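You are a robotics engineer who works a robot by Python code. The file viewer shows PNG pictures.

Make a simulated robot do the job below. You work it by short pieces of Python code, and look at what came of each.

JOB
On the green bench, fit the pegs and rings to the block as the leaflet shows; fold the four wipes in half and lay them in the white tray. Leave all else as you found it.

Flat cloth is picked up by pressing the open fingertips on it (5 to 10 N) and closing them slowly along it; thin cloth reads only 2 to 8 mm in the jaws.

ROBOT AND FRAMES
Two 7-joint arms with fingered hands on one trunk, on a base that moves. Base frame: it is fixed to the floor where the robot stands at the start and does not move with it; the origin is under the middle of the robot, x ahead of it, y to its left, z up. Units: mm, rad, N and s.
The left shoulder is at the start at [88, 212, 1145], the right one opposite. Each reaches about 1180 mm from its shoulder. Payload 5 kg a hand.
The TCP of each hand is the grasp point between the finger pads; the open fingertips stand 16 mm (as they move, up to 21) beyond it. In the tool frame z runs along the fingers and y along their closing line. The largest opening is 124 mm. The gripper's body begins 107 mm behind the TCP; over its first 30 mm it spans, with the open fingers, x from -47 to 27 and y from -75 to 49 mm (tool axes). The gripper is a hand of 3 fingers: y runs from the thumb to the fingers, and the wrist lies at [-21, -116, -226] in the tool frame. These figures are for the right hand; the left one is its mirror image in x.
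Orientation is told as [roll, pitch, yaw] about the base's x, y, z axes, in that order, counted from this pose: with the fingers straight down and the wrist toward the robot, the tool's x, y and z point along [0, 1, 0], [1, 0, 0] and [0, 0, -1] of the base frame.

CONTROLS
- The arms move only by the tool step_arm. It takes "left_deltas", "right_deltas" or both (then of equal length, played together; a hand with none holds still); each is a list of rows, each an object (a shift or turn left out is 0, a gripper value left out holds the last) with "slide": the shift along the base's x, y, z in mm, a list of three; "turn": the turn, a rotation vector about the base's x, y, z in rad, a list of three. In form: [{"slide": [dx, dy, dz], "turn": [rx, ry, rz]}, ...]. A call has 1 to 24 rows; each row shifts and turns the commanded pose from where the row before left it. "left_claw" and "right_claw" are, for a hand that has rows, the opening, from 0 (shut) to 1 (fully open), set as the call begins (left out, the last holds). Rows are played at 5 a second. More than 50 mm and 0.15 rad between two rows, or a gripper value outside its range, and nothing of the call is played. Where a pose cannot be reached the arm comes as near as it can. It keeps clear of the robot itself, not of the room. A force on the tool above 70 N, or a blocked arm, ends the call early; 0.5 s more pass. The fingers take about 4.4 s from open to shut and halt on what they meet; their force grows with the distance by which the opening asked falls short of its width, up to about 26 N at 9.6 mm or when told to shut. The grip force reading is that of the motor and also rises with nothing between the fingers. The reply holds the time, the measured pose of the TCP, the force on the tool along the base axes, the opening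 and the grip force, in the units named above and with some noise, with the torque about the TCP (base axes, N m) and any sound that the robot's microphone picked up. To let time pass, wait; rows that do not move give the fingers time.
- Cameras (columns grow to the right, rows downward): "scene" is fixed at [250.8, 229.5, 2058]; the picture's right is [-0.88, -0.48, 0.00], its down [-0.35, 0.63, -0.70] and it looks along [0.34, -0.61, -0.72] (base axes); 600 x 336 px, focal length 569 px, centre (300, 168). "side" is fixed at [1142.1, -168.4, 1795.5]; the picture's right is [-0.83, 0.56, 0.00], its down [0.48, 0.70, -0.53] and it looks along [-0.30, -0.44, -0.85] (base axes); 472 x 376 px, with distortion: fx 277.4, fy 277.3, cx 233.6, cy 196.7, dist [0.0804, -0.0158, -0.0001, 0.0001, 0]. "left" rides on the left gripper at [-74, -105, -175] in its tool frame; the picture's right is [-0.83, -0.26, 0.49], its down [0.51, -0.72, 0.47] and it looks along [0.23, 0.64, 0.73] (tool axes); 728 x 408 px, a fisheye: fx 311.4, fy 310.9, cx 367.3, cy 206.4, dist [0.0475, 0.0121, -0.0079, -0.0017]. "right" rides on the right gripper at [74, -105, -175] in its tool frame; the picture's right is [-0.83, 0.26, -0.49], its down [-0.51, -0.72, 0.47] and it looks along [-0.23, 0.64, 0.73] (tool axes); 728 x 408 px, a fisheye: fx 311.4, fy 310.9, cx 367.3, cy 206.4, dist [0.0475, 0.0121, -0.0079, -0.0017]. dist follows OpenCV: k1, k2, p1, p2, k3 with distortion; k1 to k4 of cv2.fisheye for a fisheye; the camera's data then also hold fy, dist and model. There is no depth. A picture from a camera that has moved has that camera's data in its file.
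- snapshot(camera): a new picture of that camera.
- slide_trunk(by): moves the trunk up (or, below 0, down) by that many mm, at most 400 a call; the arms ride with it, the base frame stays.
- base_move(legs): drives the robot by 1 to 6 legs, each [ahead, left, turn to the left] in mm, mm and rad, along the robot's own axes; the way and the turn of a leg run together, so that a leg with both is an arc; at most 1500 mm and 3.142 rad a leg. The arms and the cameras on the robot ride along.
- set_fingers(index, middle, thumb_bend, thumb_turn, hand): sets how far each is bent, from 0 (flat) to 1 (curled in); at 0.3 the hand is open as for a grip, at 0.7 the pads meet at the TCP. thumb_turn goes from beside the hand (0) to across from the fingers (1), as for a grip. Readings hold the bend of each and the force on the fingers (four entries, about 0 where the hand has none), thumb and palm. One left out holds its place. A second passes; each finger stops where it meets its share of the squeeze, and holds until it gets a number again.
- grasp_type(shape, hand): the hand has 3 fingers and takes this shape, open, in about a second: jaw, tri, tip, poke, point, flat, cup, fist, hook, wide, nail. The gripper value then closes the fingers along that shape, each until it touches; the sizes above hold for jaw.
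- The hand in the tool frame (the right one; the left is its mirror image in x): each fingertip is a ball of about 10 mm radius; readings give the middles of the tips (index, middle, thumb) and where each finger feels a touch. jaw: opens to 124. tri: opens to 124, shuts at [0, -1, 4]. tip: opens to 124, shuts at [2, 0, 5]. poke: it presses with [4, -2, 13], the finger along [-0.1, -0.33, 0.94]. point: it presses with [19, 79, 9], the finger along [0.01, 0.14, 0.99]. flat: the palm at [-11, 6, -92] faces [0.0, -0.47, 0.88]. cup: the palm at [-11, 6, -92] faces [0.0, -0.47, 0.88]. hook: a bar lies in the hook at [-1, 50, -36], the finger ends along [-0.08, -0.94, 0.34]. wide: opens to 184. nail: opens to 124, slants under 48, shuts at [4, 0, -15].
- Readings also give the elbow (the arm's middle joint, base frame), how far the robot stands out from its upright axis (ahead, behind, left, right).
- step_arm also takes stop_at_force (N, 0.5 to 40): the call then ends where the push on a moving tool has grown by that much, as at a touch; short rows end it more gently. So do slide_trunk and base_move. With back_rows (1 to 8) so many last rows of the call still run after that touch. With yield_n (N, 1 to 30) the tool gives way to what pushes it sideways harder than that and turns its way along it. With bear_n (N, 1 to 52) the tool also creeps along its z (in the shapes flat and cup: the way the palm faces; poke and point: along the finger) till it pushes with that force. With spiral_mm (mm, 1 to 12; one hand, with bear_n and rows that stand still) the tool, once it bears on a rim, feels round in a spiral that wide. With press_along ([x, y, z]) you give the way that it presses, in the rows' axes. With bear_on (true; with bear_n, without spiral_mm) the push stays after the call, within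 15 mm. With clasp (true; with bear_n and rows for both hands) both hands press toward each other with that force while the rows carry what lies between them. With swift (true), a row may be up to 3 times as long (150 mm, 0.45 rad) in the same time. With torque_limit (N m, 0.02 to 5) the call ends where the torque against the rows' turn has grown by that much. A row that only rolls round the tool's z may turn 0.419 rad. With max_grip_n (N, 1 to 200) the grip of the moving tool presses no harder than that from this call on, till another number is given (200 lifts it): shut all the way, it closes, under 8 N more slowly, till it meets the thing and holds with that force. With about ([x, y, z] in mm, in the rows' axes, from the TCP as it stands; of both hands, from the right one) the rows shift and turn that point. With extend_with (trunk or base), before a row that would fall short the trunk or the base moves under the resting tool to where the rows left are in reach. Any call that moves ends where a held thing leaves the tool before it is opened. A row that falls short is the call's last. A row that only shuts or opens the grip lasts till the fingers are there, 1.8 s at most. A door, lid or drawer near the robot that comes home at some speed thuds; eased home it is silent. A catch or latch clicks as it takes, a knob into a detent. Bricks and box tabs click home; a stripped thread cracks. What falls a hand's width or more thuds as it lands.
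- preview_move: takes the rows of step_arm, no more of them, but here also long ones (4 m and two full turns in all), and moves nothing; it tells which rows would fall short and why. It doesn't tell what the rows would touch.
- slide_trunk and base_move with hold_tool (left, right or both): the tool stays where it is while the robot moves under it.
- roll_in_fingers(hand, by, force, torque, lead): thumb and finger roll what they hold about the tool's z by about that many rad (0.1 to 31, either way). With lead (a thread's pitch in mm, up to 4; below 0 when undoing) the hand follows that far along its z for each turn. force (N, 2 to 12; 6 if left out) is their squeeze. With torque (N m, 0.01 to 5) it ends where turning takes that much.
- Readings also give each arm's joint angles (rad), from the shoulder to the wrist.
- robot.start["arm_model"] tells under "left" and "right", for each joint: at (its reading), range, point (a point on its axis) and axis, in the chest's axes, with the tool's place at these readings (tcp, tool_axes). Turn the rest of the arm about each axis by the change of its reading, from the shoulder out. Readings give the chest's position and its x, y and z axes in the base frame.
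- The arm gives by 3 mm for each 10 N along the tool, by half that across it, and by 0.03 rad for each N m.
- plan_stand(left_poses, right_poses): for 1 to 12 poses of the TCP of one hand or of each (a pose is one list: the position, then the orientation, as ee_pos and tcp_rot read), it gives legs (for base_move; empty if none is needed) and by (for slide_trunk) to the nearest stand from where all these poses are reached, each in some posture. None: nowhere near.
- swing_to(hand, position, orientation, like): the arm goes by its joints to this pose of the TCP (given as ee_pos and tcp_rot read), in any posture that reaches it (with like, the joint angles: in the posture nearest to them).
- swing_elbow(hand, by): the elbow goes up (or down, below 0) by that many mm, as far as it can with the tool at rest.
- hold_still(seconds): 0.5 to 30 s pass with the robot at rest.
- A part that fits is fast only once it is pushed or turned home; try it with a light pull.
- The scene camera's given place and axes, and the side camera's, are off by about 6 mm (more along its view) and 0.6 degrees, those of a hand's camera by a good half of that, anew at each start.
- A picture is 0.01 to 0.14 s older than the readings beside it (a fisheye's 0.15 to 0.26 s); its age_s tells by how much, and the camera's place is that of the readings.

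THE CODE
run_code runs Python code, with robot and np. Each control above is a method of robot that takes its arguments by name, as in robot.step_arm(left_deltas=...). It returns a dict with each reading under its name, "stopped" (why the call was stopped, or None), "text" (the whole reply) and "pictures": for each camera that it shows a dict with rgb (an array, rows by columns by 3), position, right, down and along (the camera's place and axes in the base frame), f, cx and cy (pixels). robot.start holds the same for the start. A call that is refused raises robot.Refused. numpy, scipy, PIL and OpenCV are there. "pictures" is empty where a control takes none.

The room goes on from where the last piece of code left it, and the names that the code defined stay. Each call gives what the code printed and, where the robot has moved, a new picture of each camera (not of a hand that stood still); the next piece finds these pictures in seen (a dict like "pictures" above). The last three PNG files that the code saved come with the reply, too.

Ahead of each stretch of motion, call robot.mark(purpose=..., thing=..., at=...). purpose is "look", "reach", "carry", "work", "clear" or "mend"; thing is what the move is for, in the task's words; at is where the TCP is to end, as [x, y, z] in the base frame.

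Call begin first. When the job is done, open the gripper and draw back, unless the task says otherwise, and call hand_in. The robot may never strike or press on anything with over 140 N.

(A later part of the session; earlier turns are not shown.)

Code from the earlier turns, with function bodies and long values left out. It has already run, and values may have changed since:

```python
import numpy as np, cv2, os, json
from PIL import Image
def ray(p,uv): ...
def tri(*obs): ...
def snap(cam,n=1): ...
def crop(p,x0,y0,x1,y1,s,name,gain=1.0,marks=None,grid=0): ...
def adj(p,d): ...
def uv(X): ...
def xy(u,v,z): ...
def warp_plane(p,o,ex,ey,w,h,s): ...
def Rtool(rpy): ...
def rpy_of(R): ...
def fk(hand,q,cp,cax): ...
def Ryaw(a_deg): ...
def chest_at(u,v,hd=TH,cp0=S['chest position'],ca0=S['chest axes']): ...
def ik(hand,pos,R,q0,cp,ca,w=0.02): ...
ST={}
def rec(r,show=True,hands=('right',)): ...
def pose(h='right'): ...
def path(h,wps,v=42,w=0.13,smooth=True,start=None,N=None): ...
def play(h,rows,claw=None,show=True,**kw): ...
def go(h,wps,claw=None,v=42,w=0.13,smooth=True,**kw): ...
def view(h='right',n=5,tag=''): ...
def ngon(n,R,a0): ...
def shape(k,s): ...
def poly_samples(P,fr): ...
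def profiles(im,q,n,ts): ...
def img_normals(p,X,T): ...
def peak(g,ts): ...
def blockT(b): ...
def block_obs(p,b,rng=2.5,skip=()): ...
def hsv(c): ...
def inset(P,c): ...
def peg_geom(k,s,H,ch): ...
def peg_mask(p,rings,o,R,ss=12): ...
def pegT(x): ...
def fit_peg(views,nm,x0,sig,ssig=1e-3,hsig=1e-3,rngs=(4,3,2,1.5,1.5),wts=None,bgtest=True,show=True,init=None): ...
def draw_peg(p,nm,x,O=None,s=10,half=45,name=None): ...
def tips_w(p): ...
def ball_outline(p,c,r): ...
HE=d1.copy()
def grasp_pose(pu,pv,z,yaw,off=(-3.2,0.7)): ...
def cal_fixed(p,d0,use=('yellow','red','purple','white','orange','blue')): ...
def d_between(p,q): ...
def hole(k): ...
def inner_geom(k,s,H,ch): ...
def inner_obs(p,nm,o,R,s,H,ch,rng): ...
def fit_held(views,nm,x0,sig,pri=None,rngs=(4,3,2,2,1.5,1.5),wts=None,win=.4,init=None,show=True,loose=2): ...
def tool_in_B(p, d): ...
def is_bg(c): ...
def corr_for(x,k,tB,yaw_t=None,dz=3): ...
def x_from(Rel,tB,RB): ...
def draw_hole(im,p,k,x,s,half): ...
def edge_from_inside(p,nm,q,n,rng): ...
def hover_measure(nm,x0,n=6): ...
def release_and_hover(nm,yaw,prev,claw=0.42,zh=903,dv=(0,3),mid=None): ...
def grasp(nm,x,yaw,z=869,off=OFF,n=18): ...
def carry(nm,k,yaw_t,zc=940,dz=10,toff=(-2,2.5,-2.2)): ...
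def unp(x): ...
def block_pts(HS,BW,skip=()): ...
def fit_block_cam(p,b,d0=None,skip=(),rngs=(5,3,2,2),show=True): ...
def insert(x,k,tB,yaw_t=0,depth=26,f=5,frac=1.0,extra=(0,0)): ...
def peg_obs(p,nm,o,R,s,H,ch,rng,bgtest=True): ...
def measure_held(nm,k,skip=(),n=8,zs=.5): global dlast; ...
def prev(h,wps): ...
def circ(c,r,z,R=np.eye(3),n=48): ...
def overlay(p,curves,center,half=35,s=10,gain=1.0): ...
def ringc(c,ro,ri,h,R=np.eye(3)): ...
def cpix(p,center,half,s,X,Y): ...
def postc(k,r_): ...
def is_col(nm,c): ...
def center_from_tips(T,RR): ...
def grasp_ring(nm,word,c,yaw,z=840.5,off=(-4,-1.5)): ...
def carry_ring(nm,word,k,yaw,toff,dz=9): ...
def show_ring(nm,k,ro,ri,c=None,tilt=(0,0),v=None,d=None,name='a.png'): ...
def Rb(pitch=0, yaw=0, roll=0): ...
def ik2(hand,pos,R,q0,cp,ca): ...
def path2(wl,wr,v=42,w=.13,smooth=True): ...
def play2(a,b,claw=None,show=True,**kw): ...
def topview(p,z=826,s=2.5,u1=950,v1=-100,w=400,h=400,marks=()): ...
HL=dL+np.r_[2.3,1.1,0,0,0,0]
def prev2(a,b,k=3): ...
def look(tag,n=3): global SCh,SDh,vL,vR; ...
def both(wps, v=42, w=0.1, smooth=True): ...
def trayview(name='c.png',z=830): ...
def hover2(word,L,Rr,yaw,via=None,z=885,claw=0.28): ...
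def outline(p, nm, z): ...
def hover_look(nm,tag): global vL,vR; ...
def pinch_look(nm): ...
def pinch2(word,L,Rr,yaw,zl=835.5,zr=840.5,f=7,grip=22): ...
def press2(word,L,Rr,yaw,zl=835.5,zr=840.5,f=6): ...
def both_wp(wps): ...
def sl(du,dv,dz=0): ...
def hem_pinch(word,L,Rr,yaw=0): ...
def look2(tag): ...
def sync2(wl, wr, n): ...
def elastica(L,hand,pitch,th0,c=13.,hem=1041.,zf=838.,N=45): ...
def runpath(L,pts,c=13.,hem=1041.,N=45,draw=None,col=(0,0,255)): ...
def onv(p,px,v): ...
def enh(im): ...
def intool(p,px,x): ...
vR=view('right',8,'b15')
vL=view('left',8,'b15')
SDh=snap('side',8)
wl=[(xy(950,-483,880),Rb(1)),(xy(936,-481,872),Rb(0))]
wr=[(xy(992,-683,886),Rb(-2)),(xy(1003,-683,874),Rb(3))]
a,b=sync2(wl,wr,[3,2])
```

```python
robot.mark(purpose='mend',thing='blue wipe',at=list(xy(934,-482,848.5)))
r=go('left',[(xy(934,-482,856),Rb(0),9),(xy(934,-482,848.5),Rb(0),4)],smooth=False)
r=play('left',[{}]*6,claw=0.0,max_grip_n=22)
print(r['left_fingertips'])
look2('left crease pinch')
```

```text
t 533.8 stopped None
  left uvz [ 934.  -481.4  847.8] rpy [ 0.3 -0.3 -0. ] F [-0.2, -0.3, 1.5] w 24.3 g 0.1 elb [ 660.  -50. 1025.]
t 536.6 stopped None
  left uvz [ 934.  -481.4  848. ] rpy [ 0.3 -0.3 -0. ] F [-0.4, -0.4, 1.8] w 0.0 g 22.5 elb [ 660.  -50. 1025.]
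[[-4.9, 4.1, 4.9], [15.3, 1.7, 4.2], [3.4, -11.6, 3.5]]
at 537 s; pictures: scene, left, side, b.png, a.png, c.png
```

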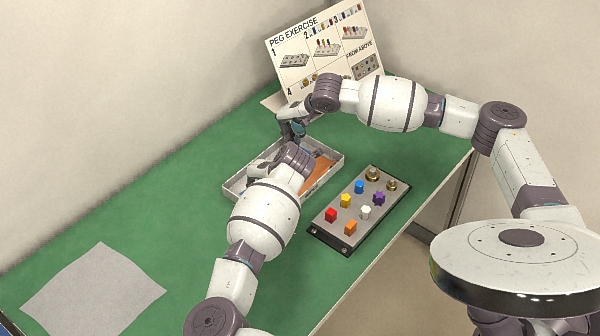

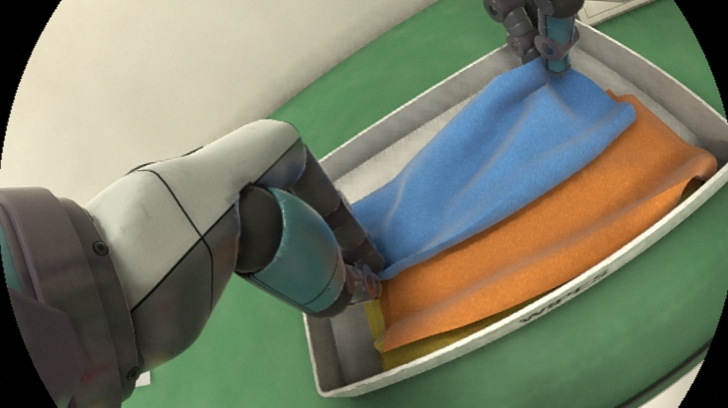

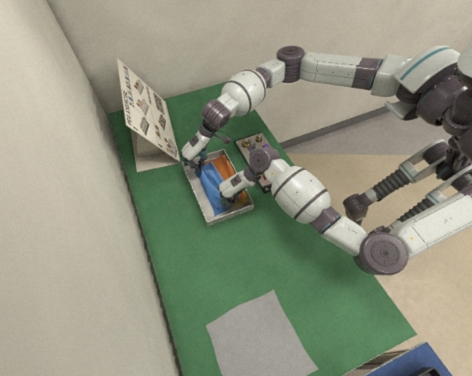

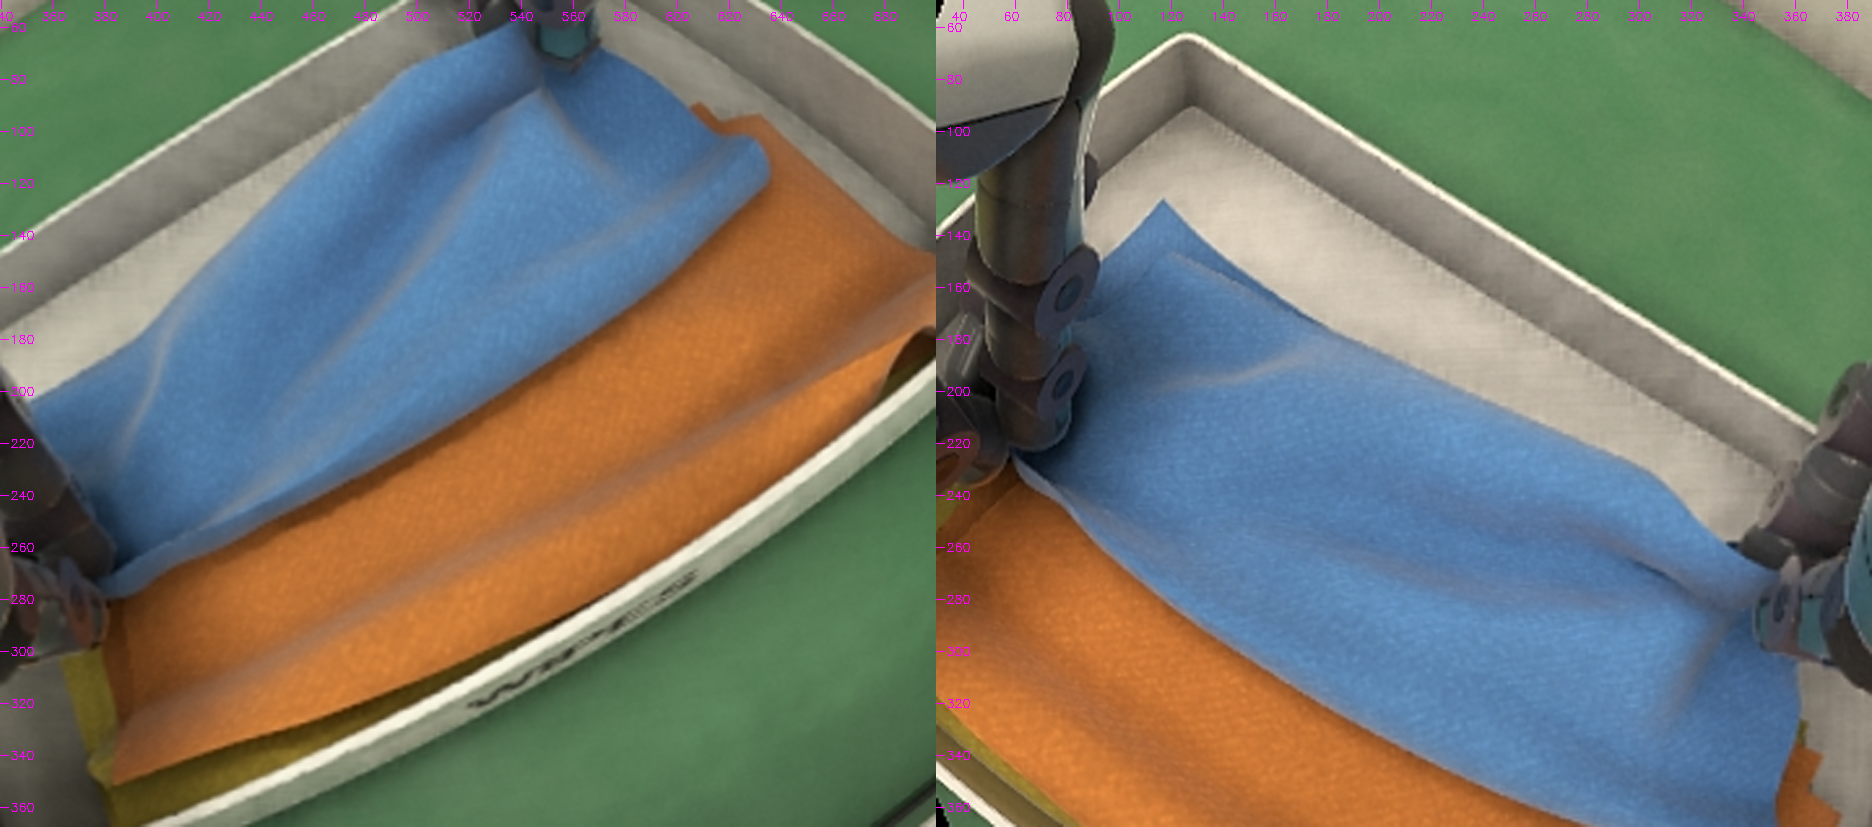

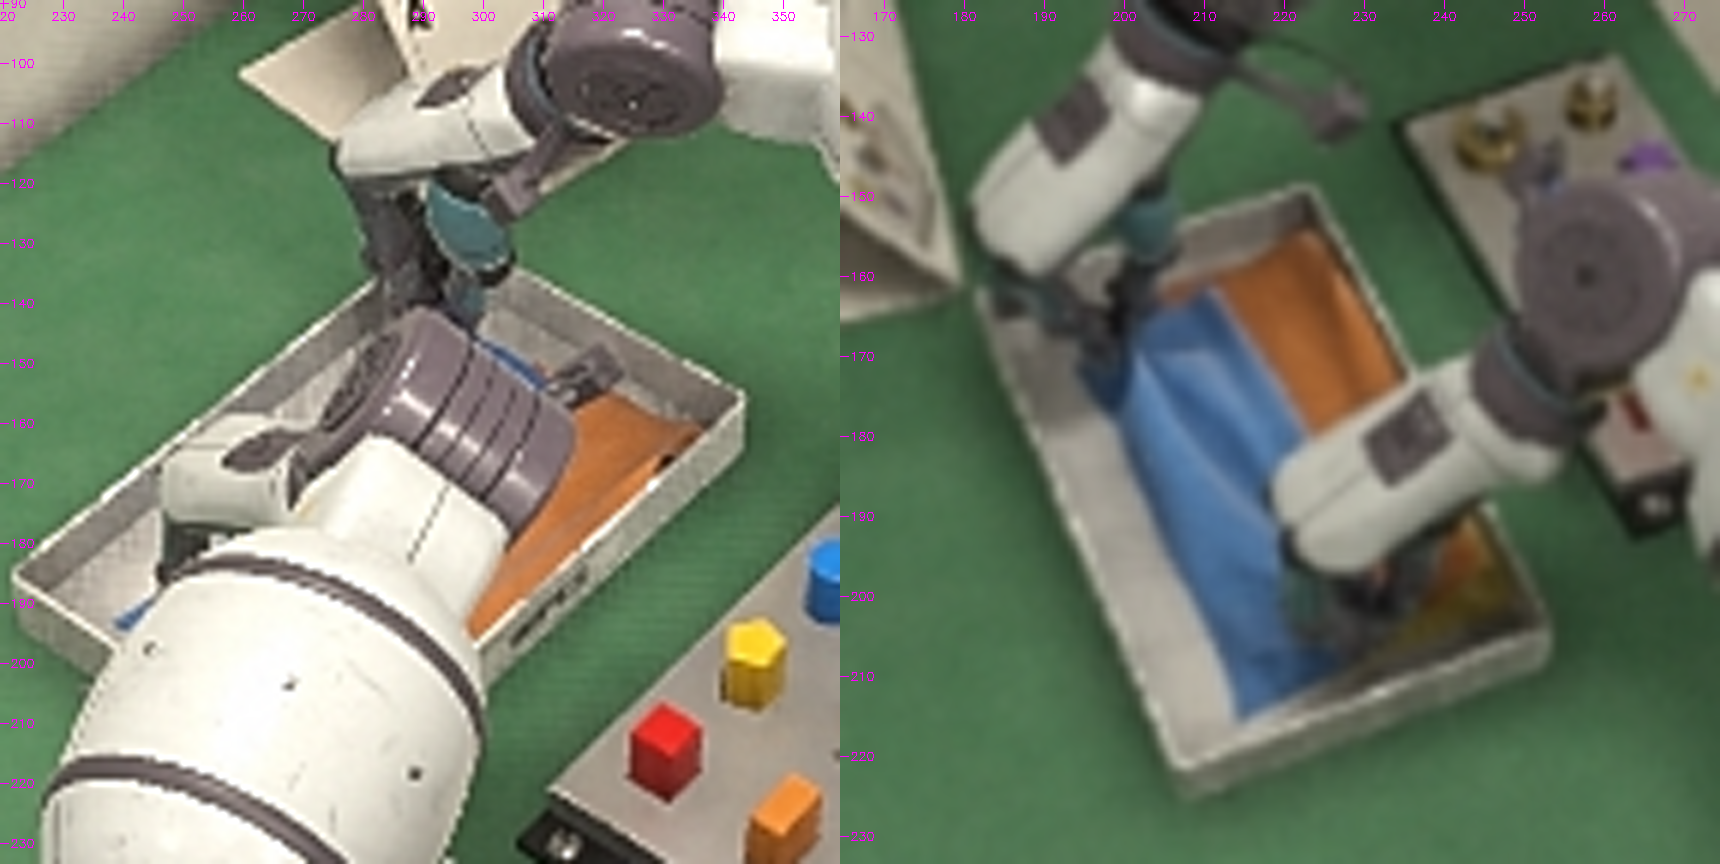

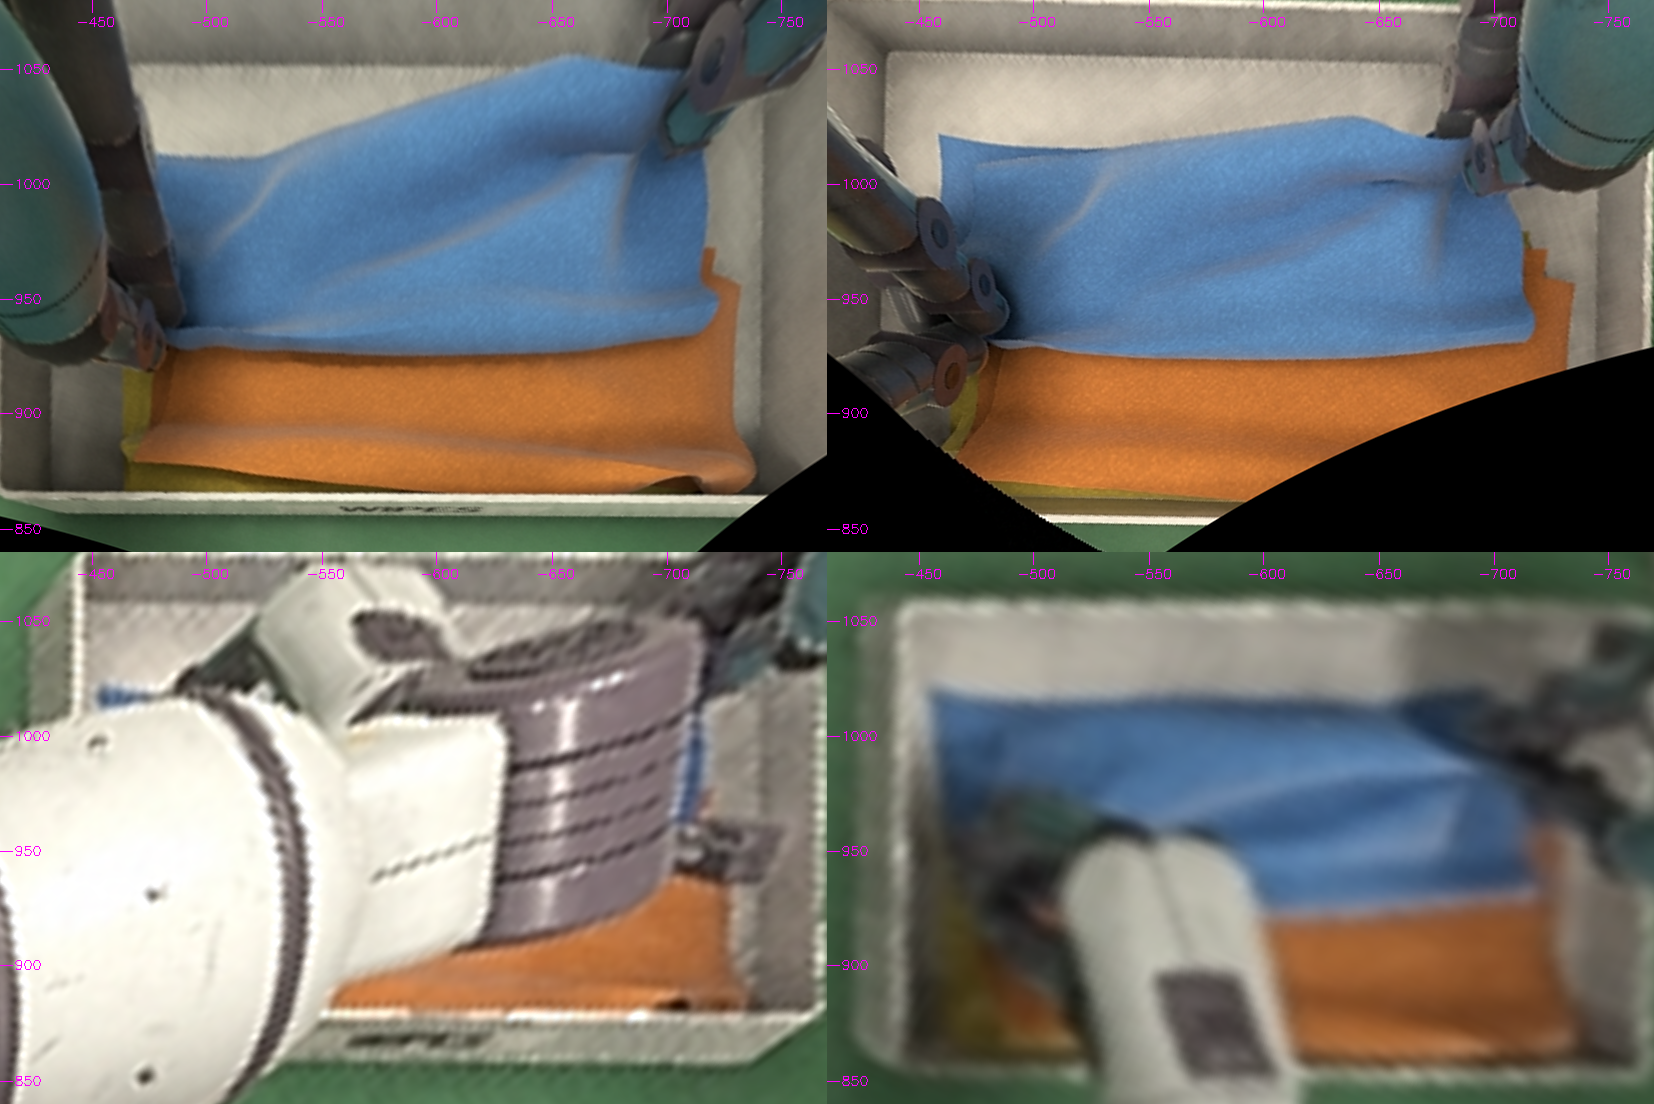

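```python
robot.mark(purpose='mend',thing='blue wipe',at=list(xy(938,-686,878)))
pl=uv(pose('left')[0])
a,b=sync2([(xy(934,-481.4,856),Rb(0))],[(xy(993,-683,872),Rb(2))],[2])
r=play2(a,b,show=False)
r=play('right',[{}]*4,claw=0.2,show=False)
r=go('right',[(xy(988,-684,892),Rb(1),12),(xy(945,-686,892),Rb(0),20),(xy(938,-686,880),Rb(0),12)])
look2('right over crease')
```

```text
t 541.4 stopped None
  right uvz [ 937.3 -685.   879.7] rpy [ 0.2 -0.1  0.3] F [0.1, 0.1, 0.1] w 25.2 g 0.1 elb [ 432. -918. 1093.]
at 541 s; pictures: scene, right, left, side, b.png, a.png, c.png
```

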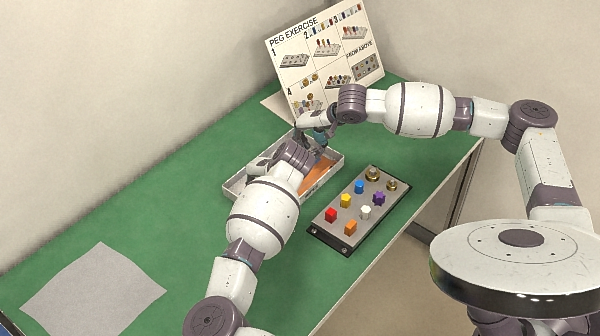

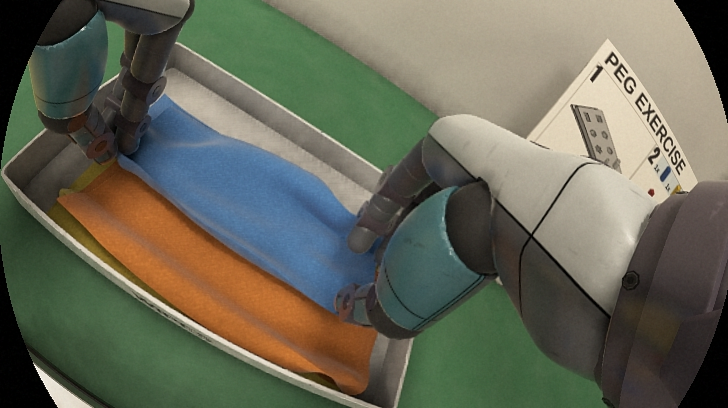

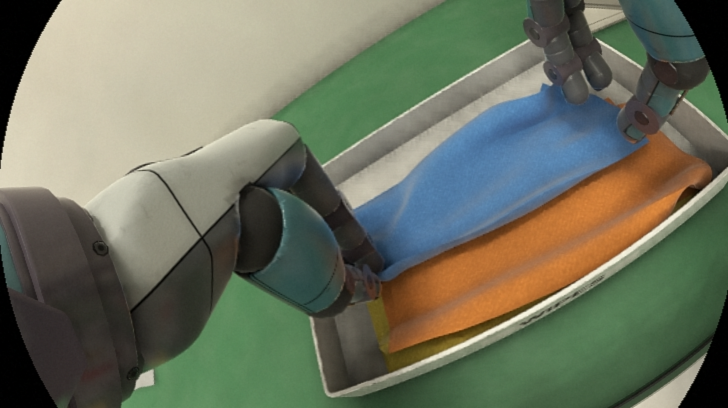

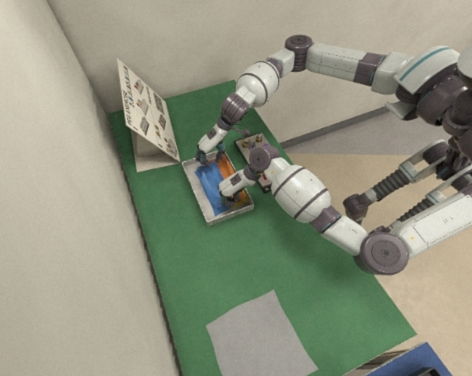

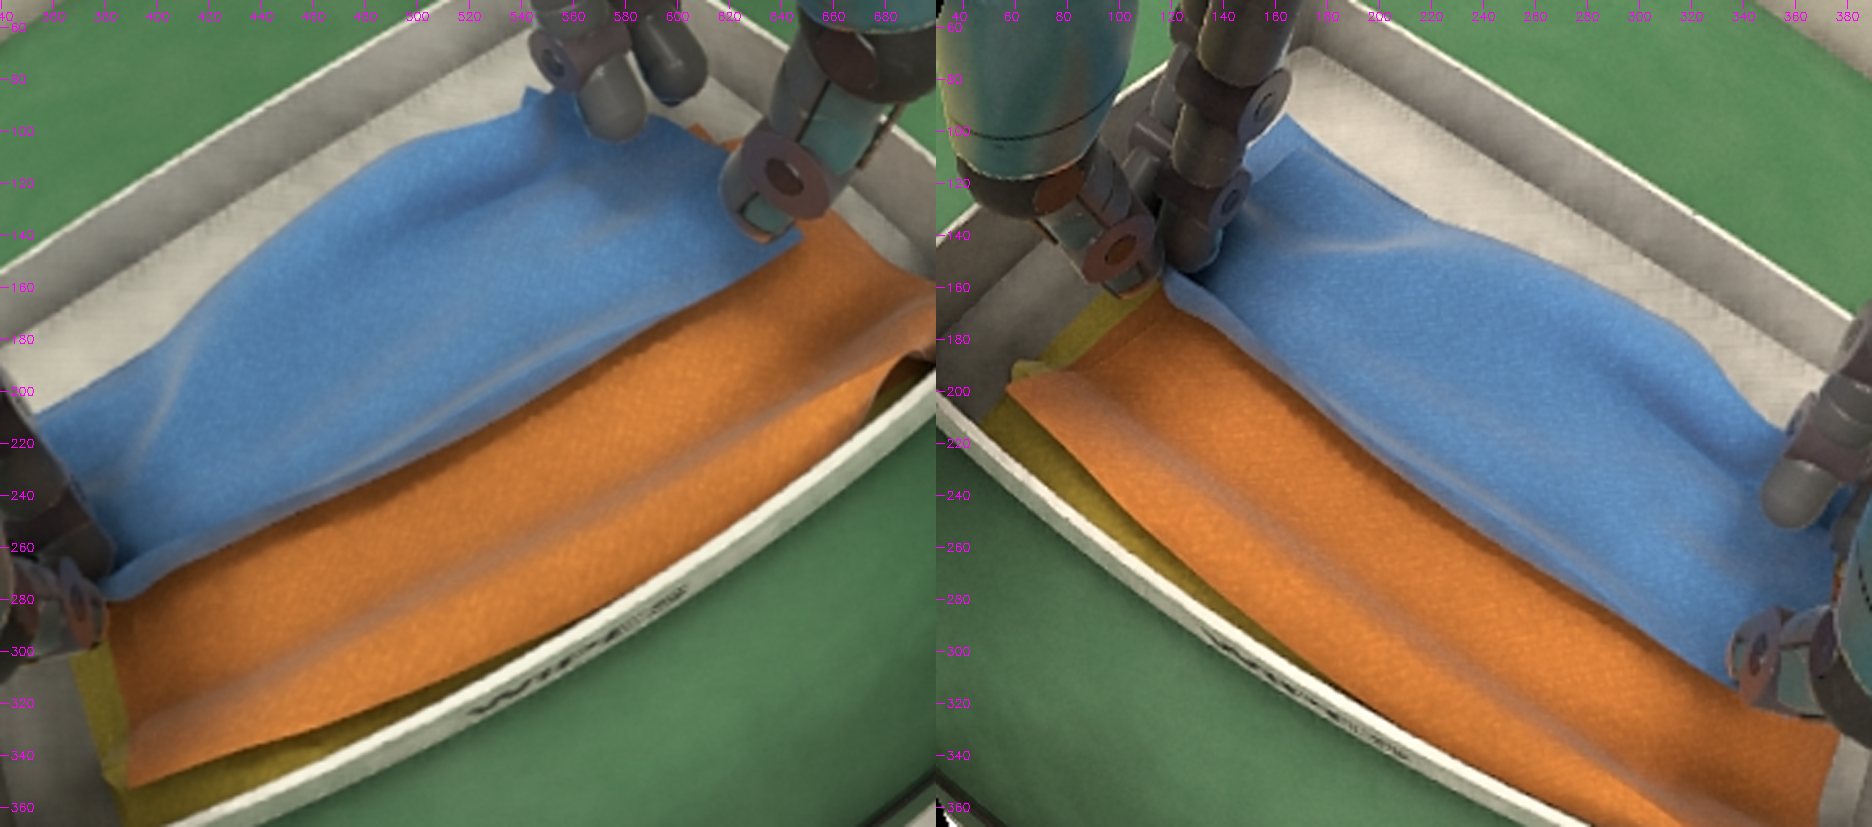

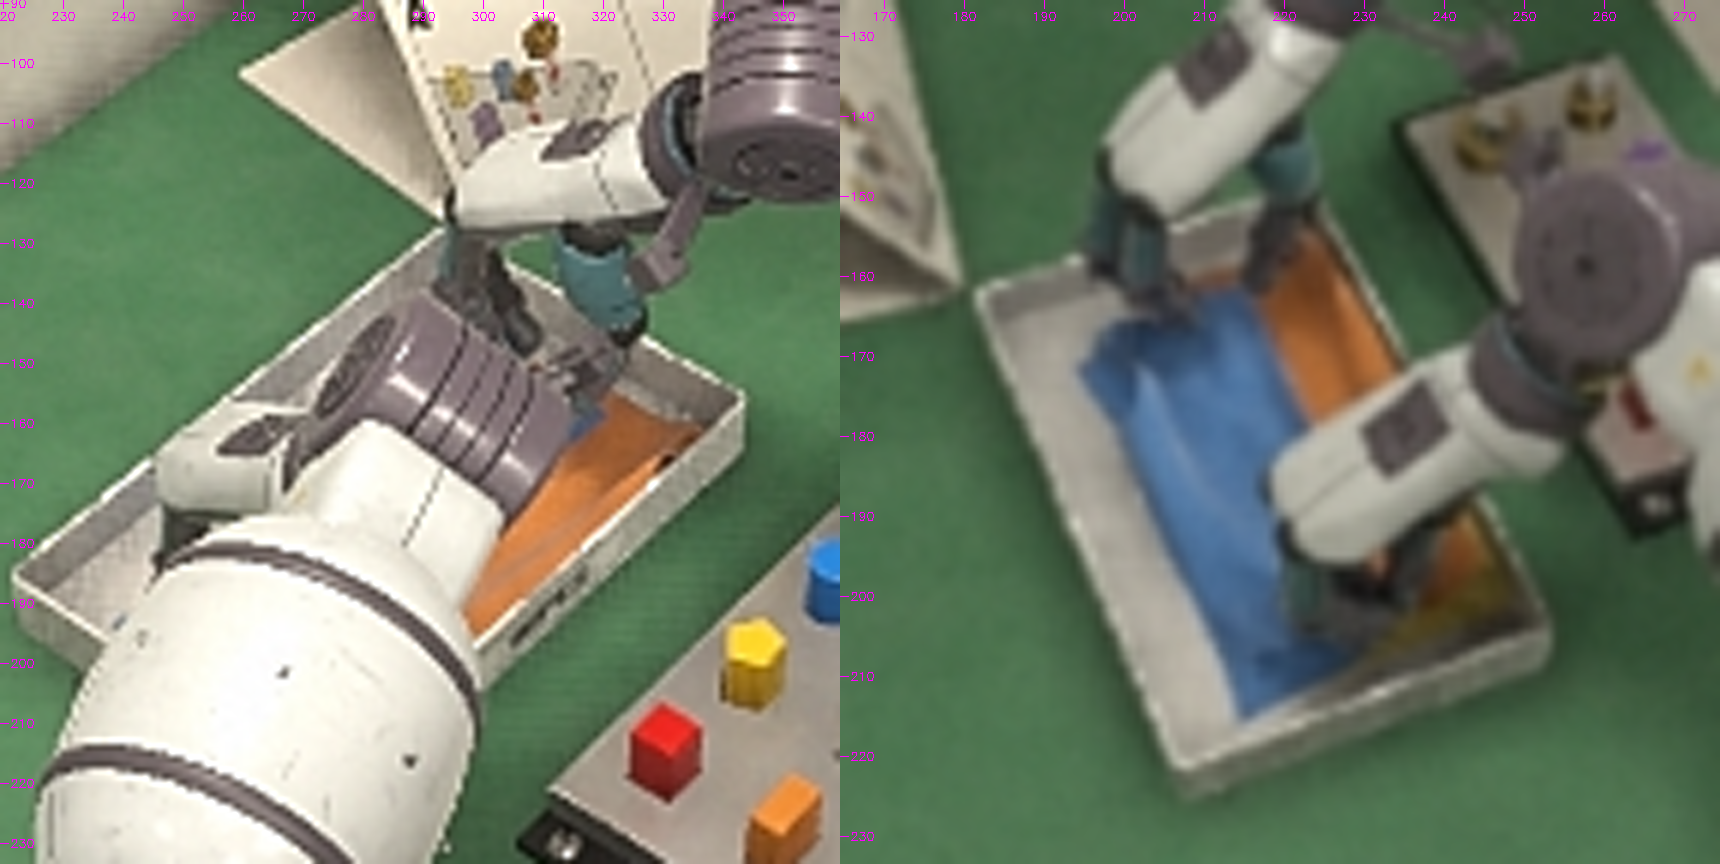

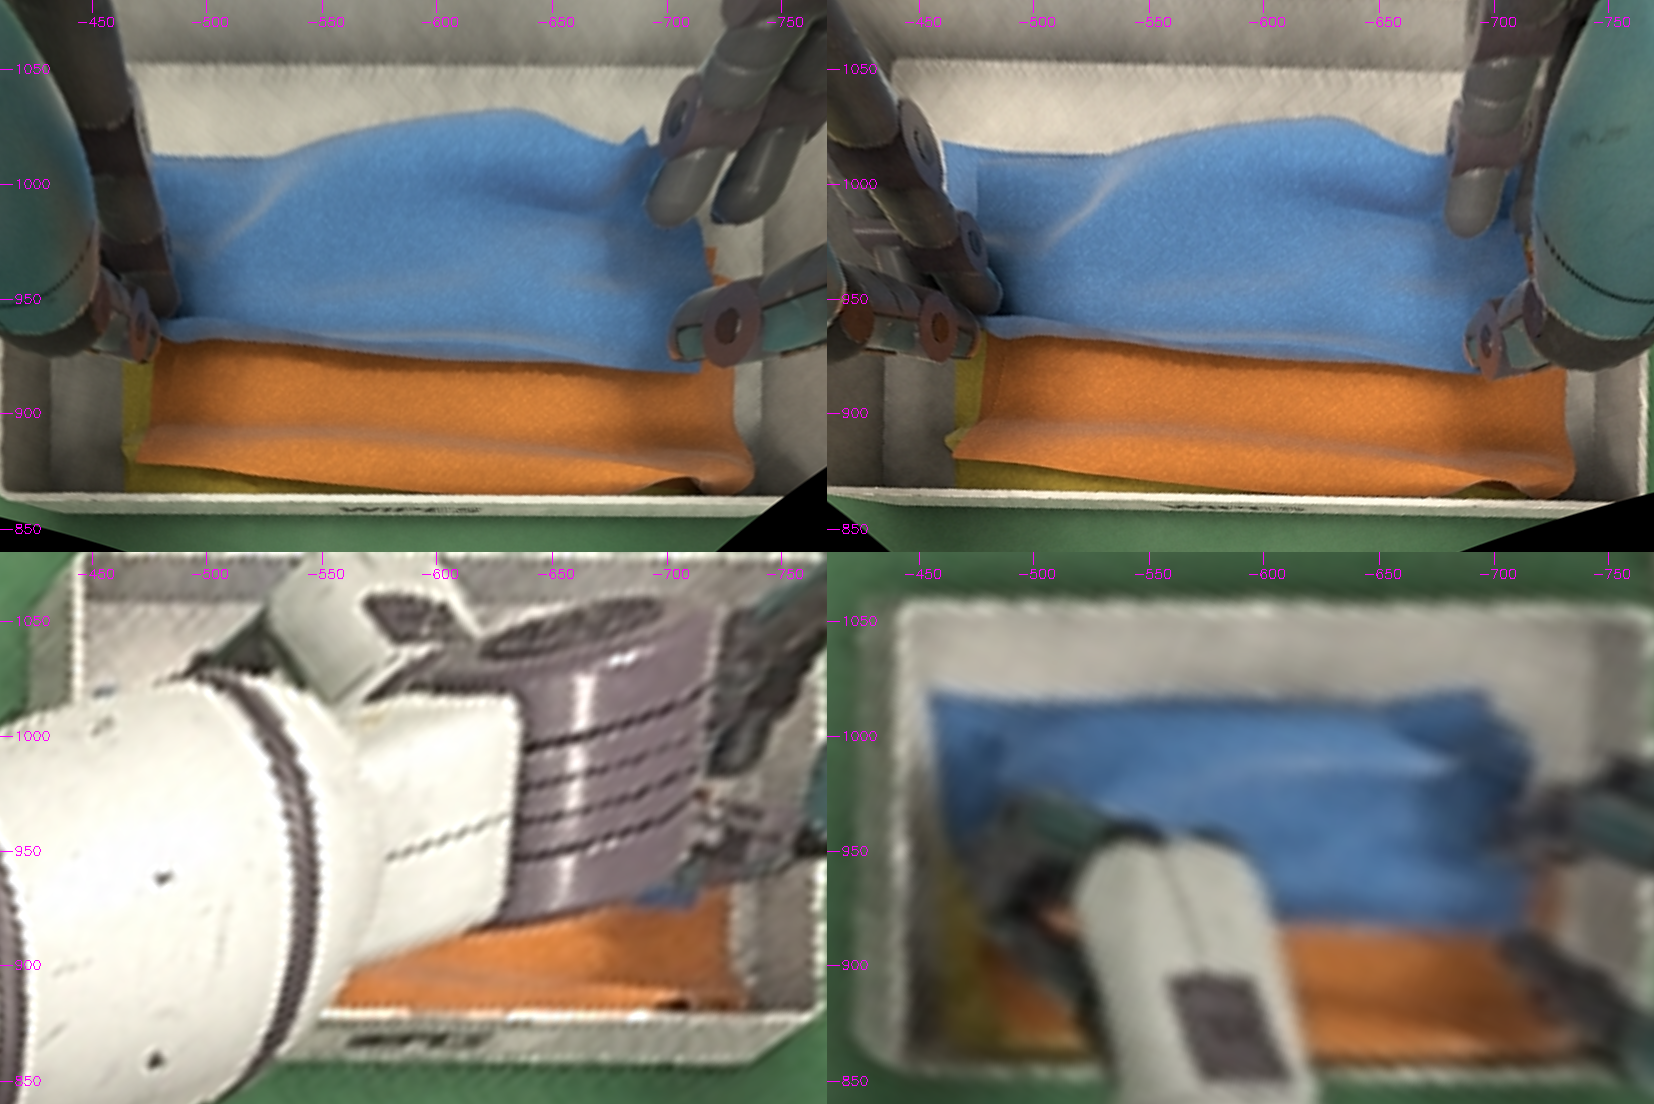

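```python
robot.mark(purpose='mend',thing='blue wipe',at=list(xy(942,-500,935)))
rows=path('left',[(xy(936,-484,885),Rb(0),14),(xy(939,-490,912),Rb(0),14),(xy(942,-500,935),Rb(0),14)])
print(robot.preview_move(left_deltas=rows)['text'][:400])
r=play('left',rows)
look2('left raised')
```

```text
every row is in reach
left fingertips at the last pose, as now bent (base frame): [[832.0, -676.0, 930.0], [834.0, -656.0, 931.0], [819.0, -665.0, 931.0]]
t 543.3 stopped None
  left uvz [ 942.1 -500.   935.2] rpy [ 0.   0.1 -0. ] F [-0.6, -0.3, 1.4] w 0.0 g 22.3 elb [ 671.  -73. 1073.]
at 544 s; pictures: scene, left, side, b.png, a.png, c.png
```

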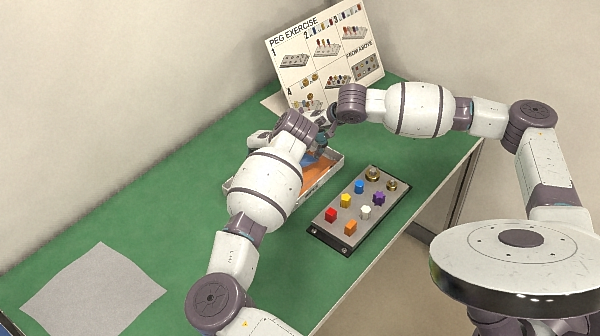

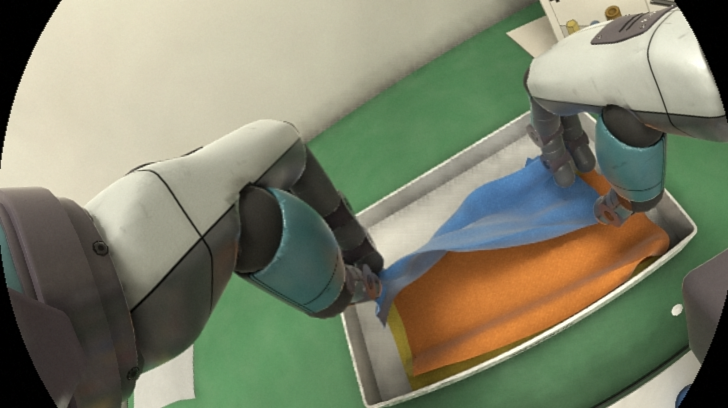

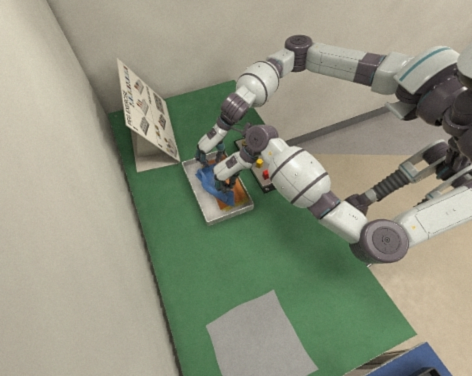

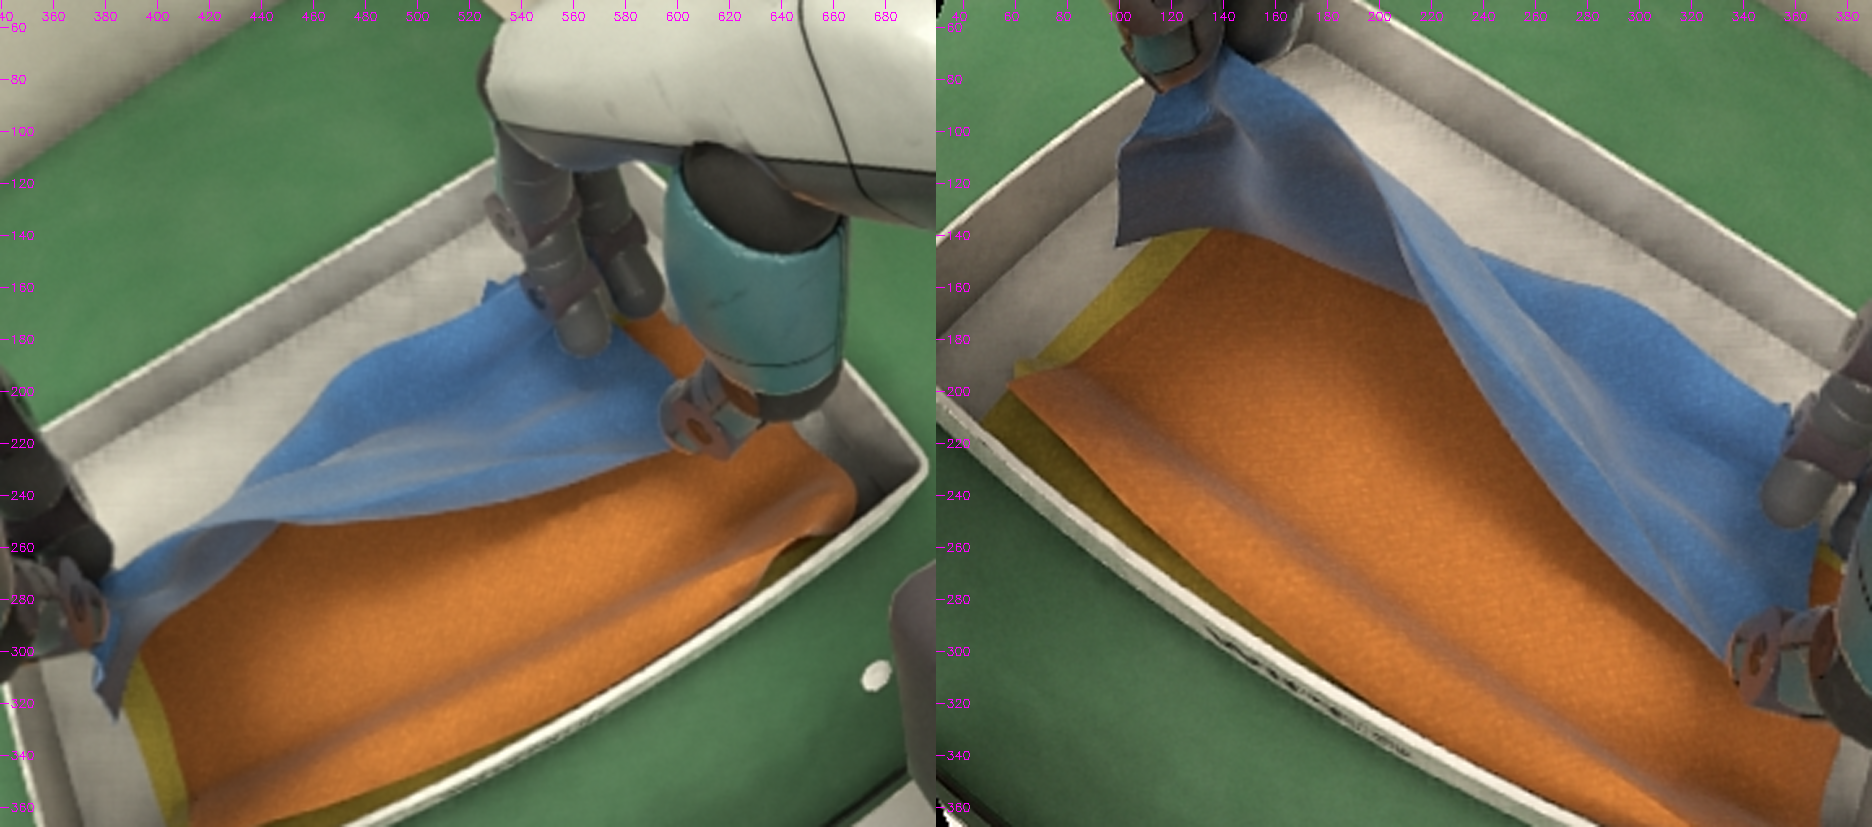

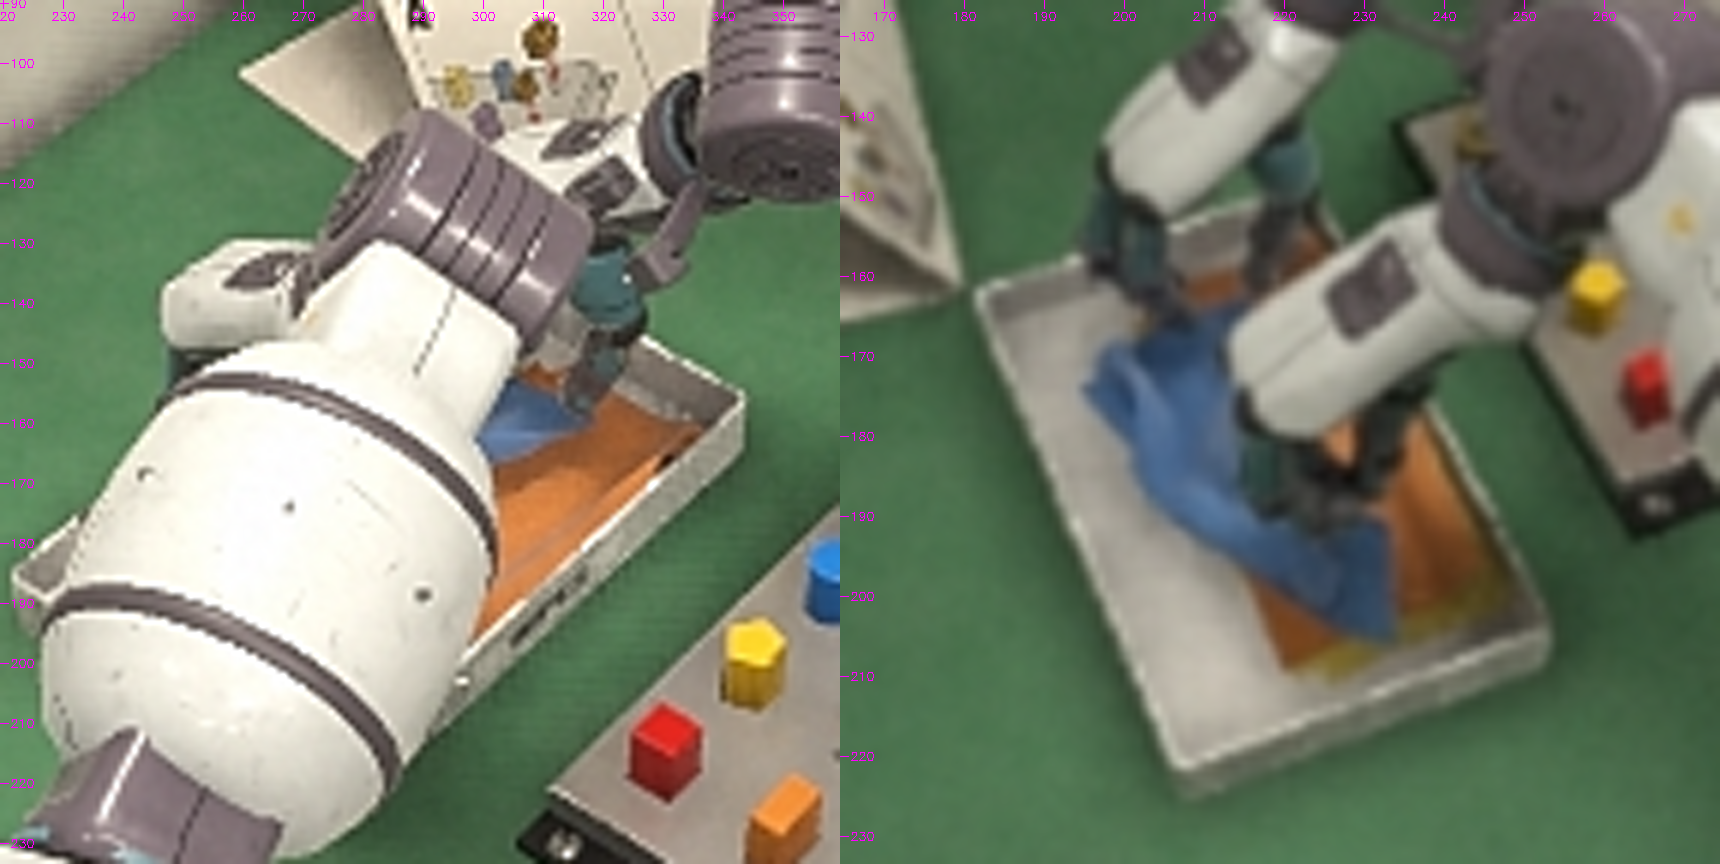

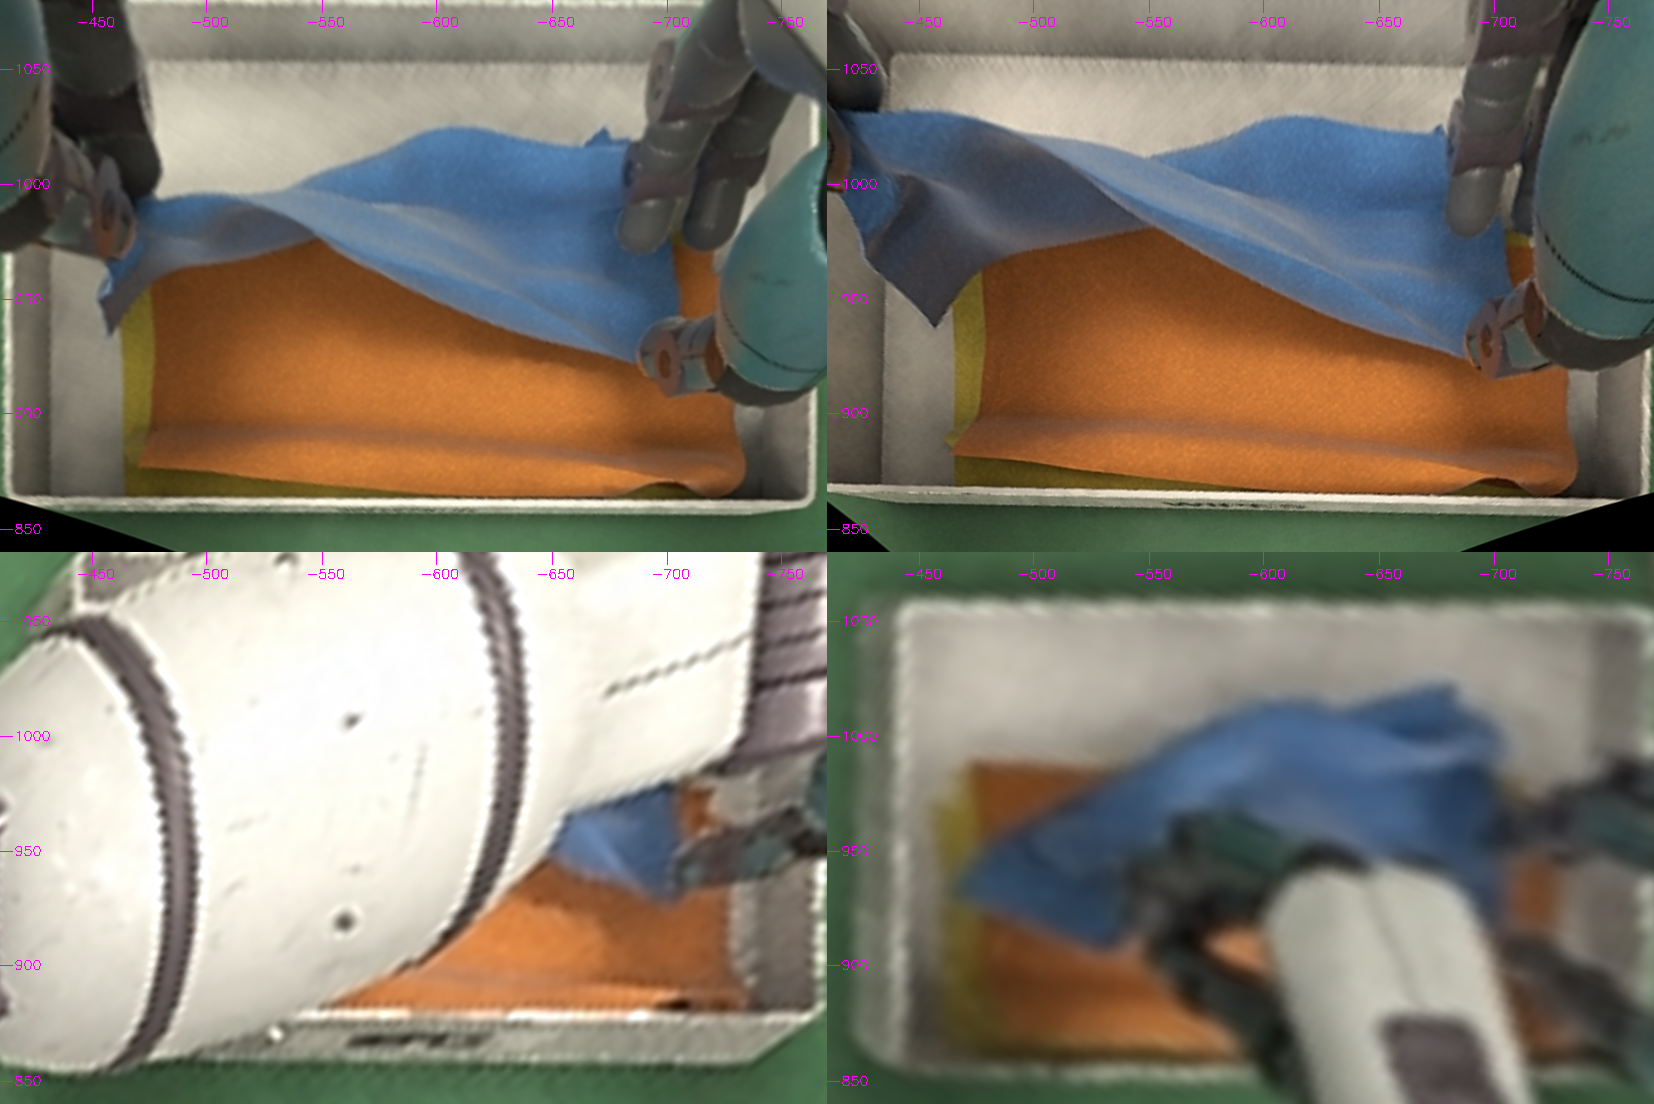

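```python
vL=view('left',5,'crease'); vR=view('right',5,'crease')
def edge_cols(p,xs,y0,y1):
    im=p['rgb']; d=im[...,2]-im[...,0]  # blue minus red
    out=[]
    for x in xs:
        col=d[y0:y1,x]; idx=np.where((col[:-1]>-5)&(col[1:]<=-5)&(im[y0+1:y1,x,0]>im[y0+1:y1,x,1]*1.15))[0]
        if len(idx): i=idx[0]; out.append((x,y0+i+(col[i]+5)/(col[i]-col[i+1])))
    return np.array(out)
eL=edge_cols(vL,range(450,594,2),215,260); eR=edge_cols(vR,range(222,334,1),160,320)
pL=adj(vL,HL); pR=adj(vR,HE)
# both cameras to the right hand's told frame: left told z is ~4 lower
pL['position']=pL['position']+np.array([0,0,3.5])
dl=ray(pL,eL); dr=ray(pR,eR); oL=np.array(pL['position']); oR=np.array(pR['position']); B=oR-oL
for i in range(0,len(eL),4):
    n=np.cross(dl[i],B); n/=np.linalg.norm(n); s=dr@n
    k=np.where(s[:-1]*s[1:]<0)[0]
    if len(k):
        k=k[0]; f=s[k]/(s[k]-s[k+1]); px=eR[k]*(1-f)+eR[k+1]*f
        X,e=tri((pL,[eL[i]]),(pR,[px])); print(eL[i].round(1),px.round(1),uv(X).round(1))
Image.fromarray(np.hstack([crop(vL,430,140,670,290,4,None,marks=eL[::3],gain=1.2),crop(vR,200,170,400,320,4,None,marks=eR[::5],gain=1.2)])).save('a.png')
print(uv(oL),uv(oR))
```

```text
[530.  242.3] [251.2 216.5] [ 906.8 -606.5  920.9]
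[544.  239.2] [268.4 239.5] [ 910.4 -619.1  902.1]
[558.  235.2] [285.4 259.1] [ 913.6 -633.5  884.3]
[574.  229.5] [304.1 277.2] [ 915.2 -650.5  870.6]
[586.  225.5] [316.7 288.5] [ 913.4 -661.5  867.9]
[ 834.585 -574.658 1114.766] [ 834.936 -617.679 1051.897]
at 544 s; pictures: a.png
```

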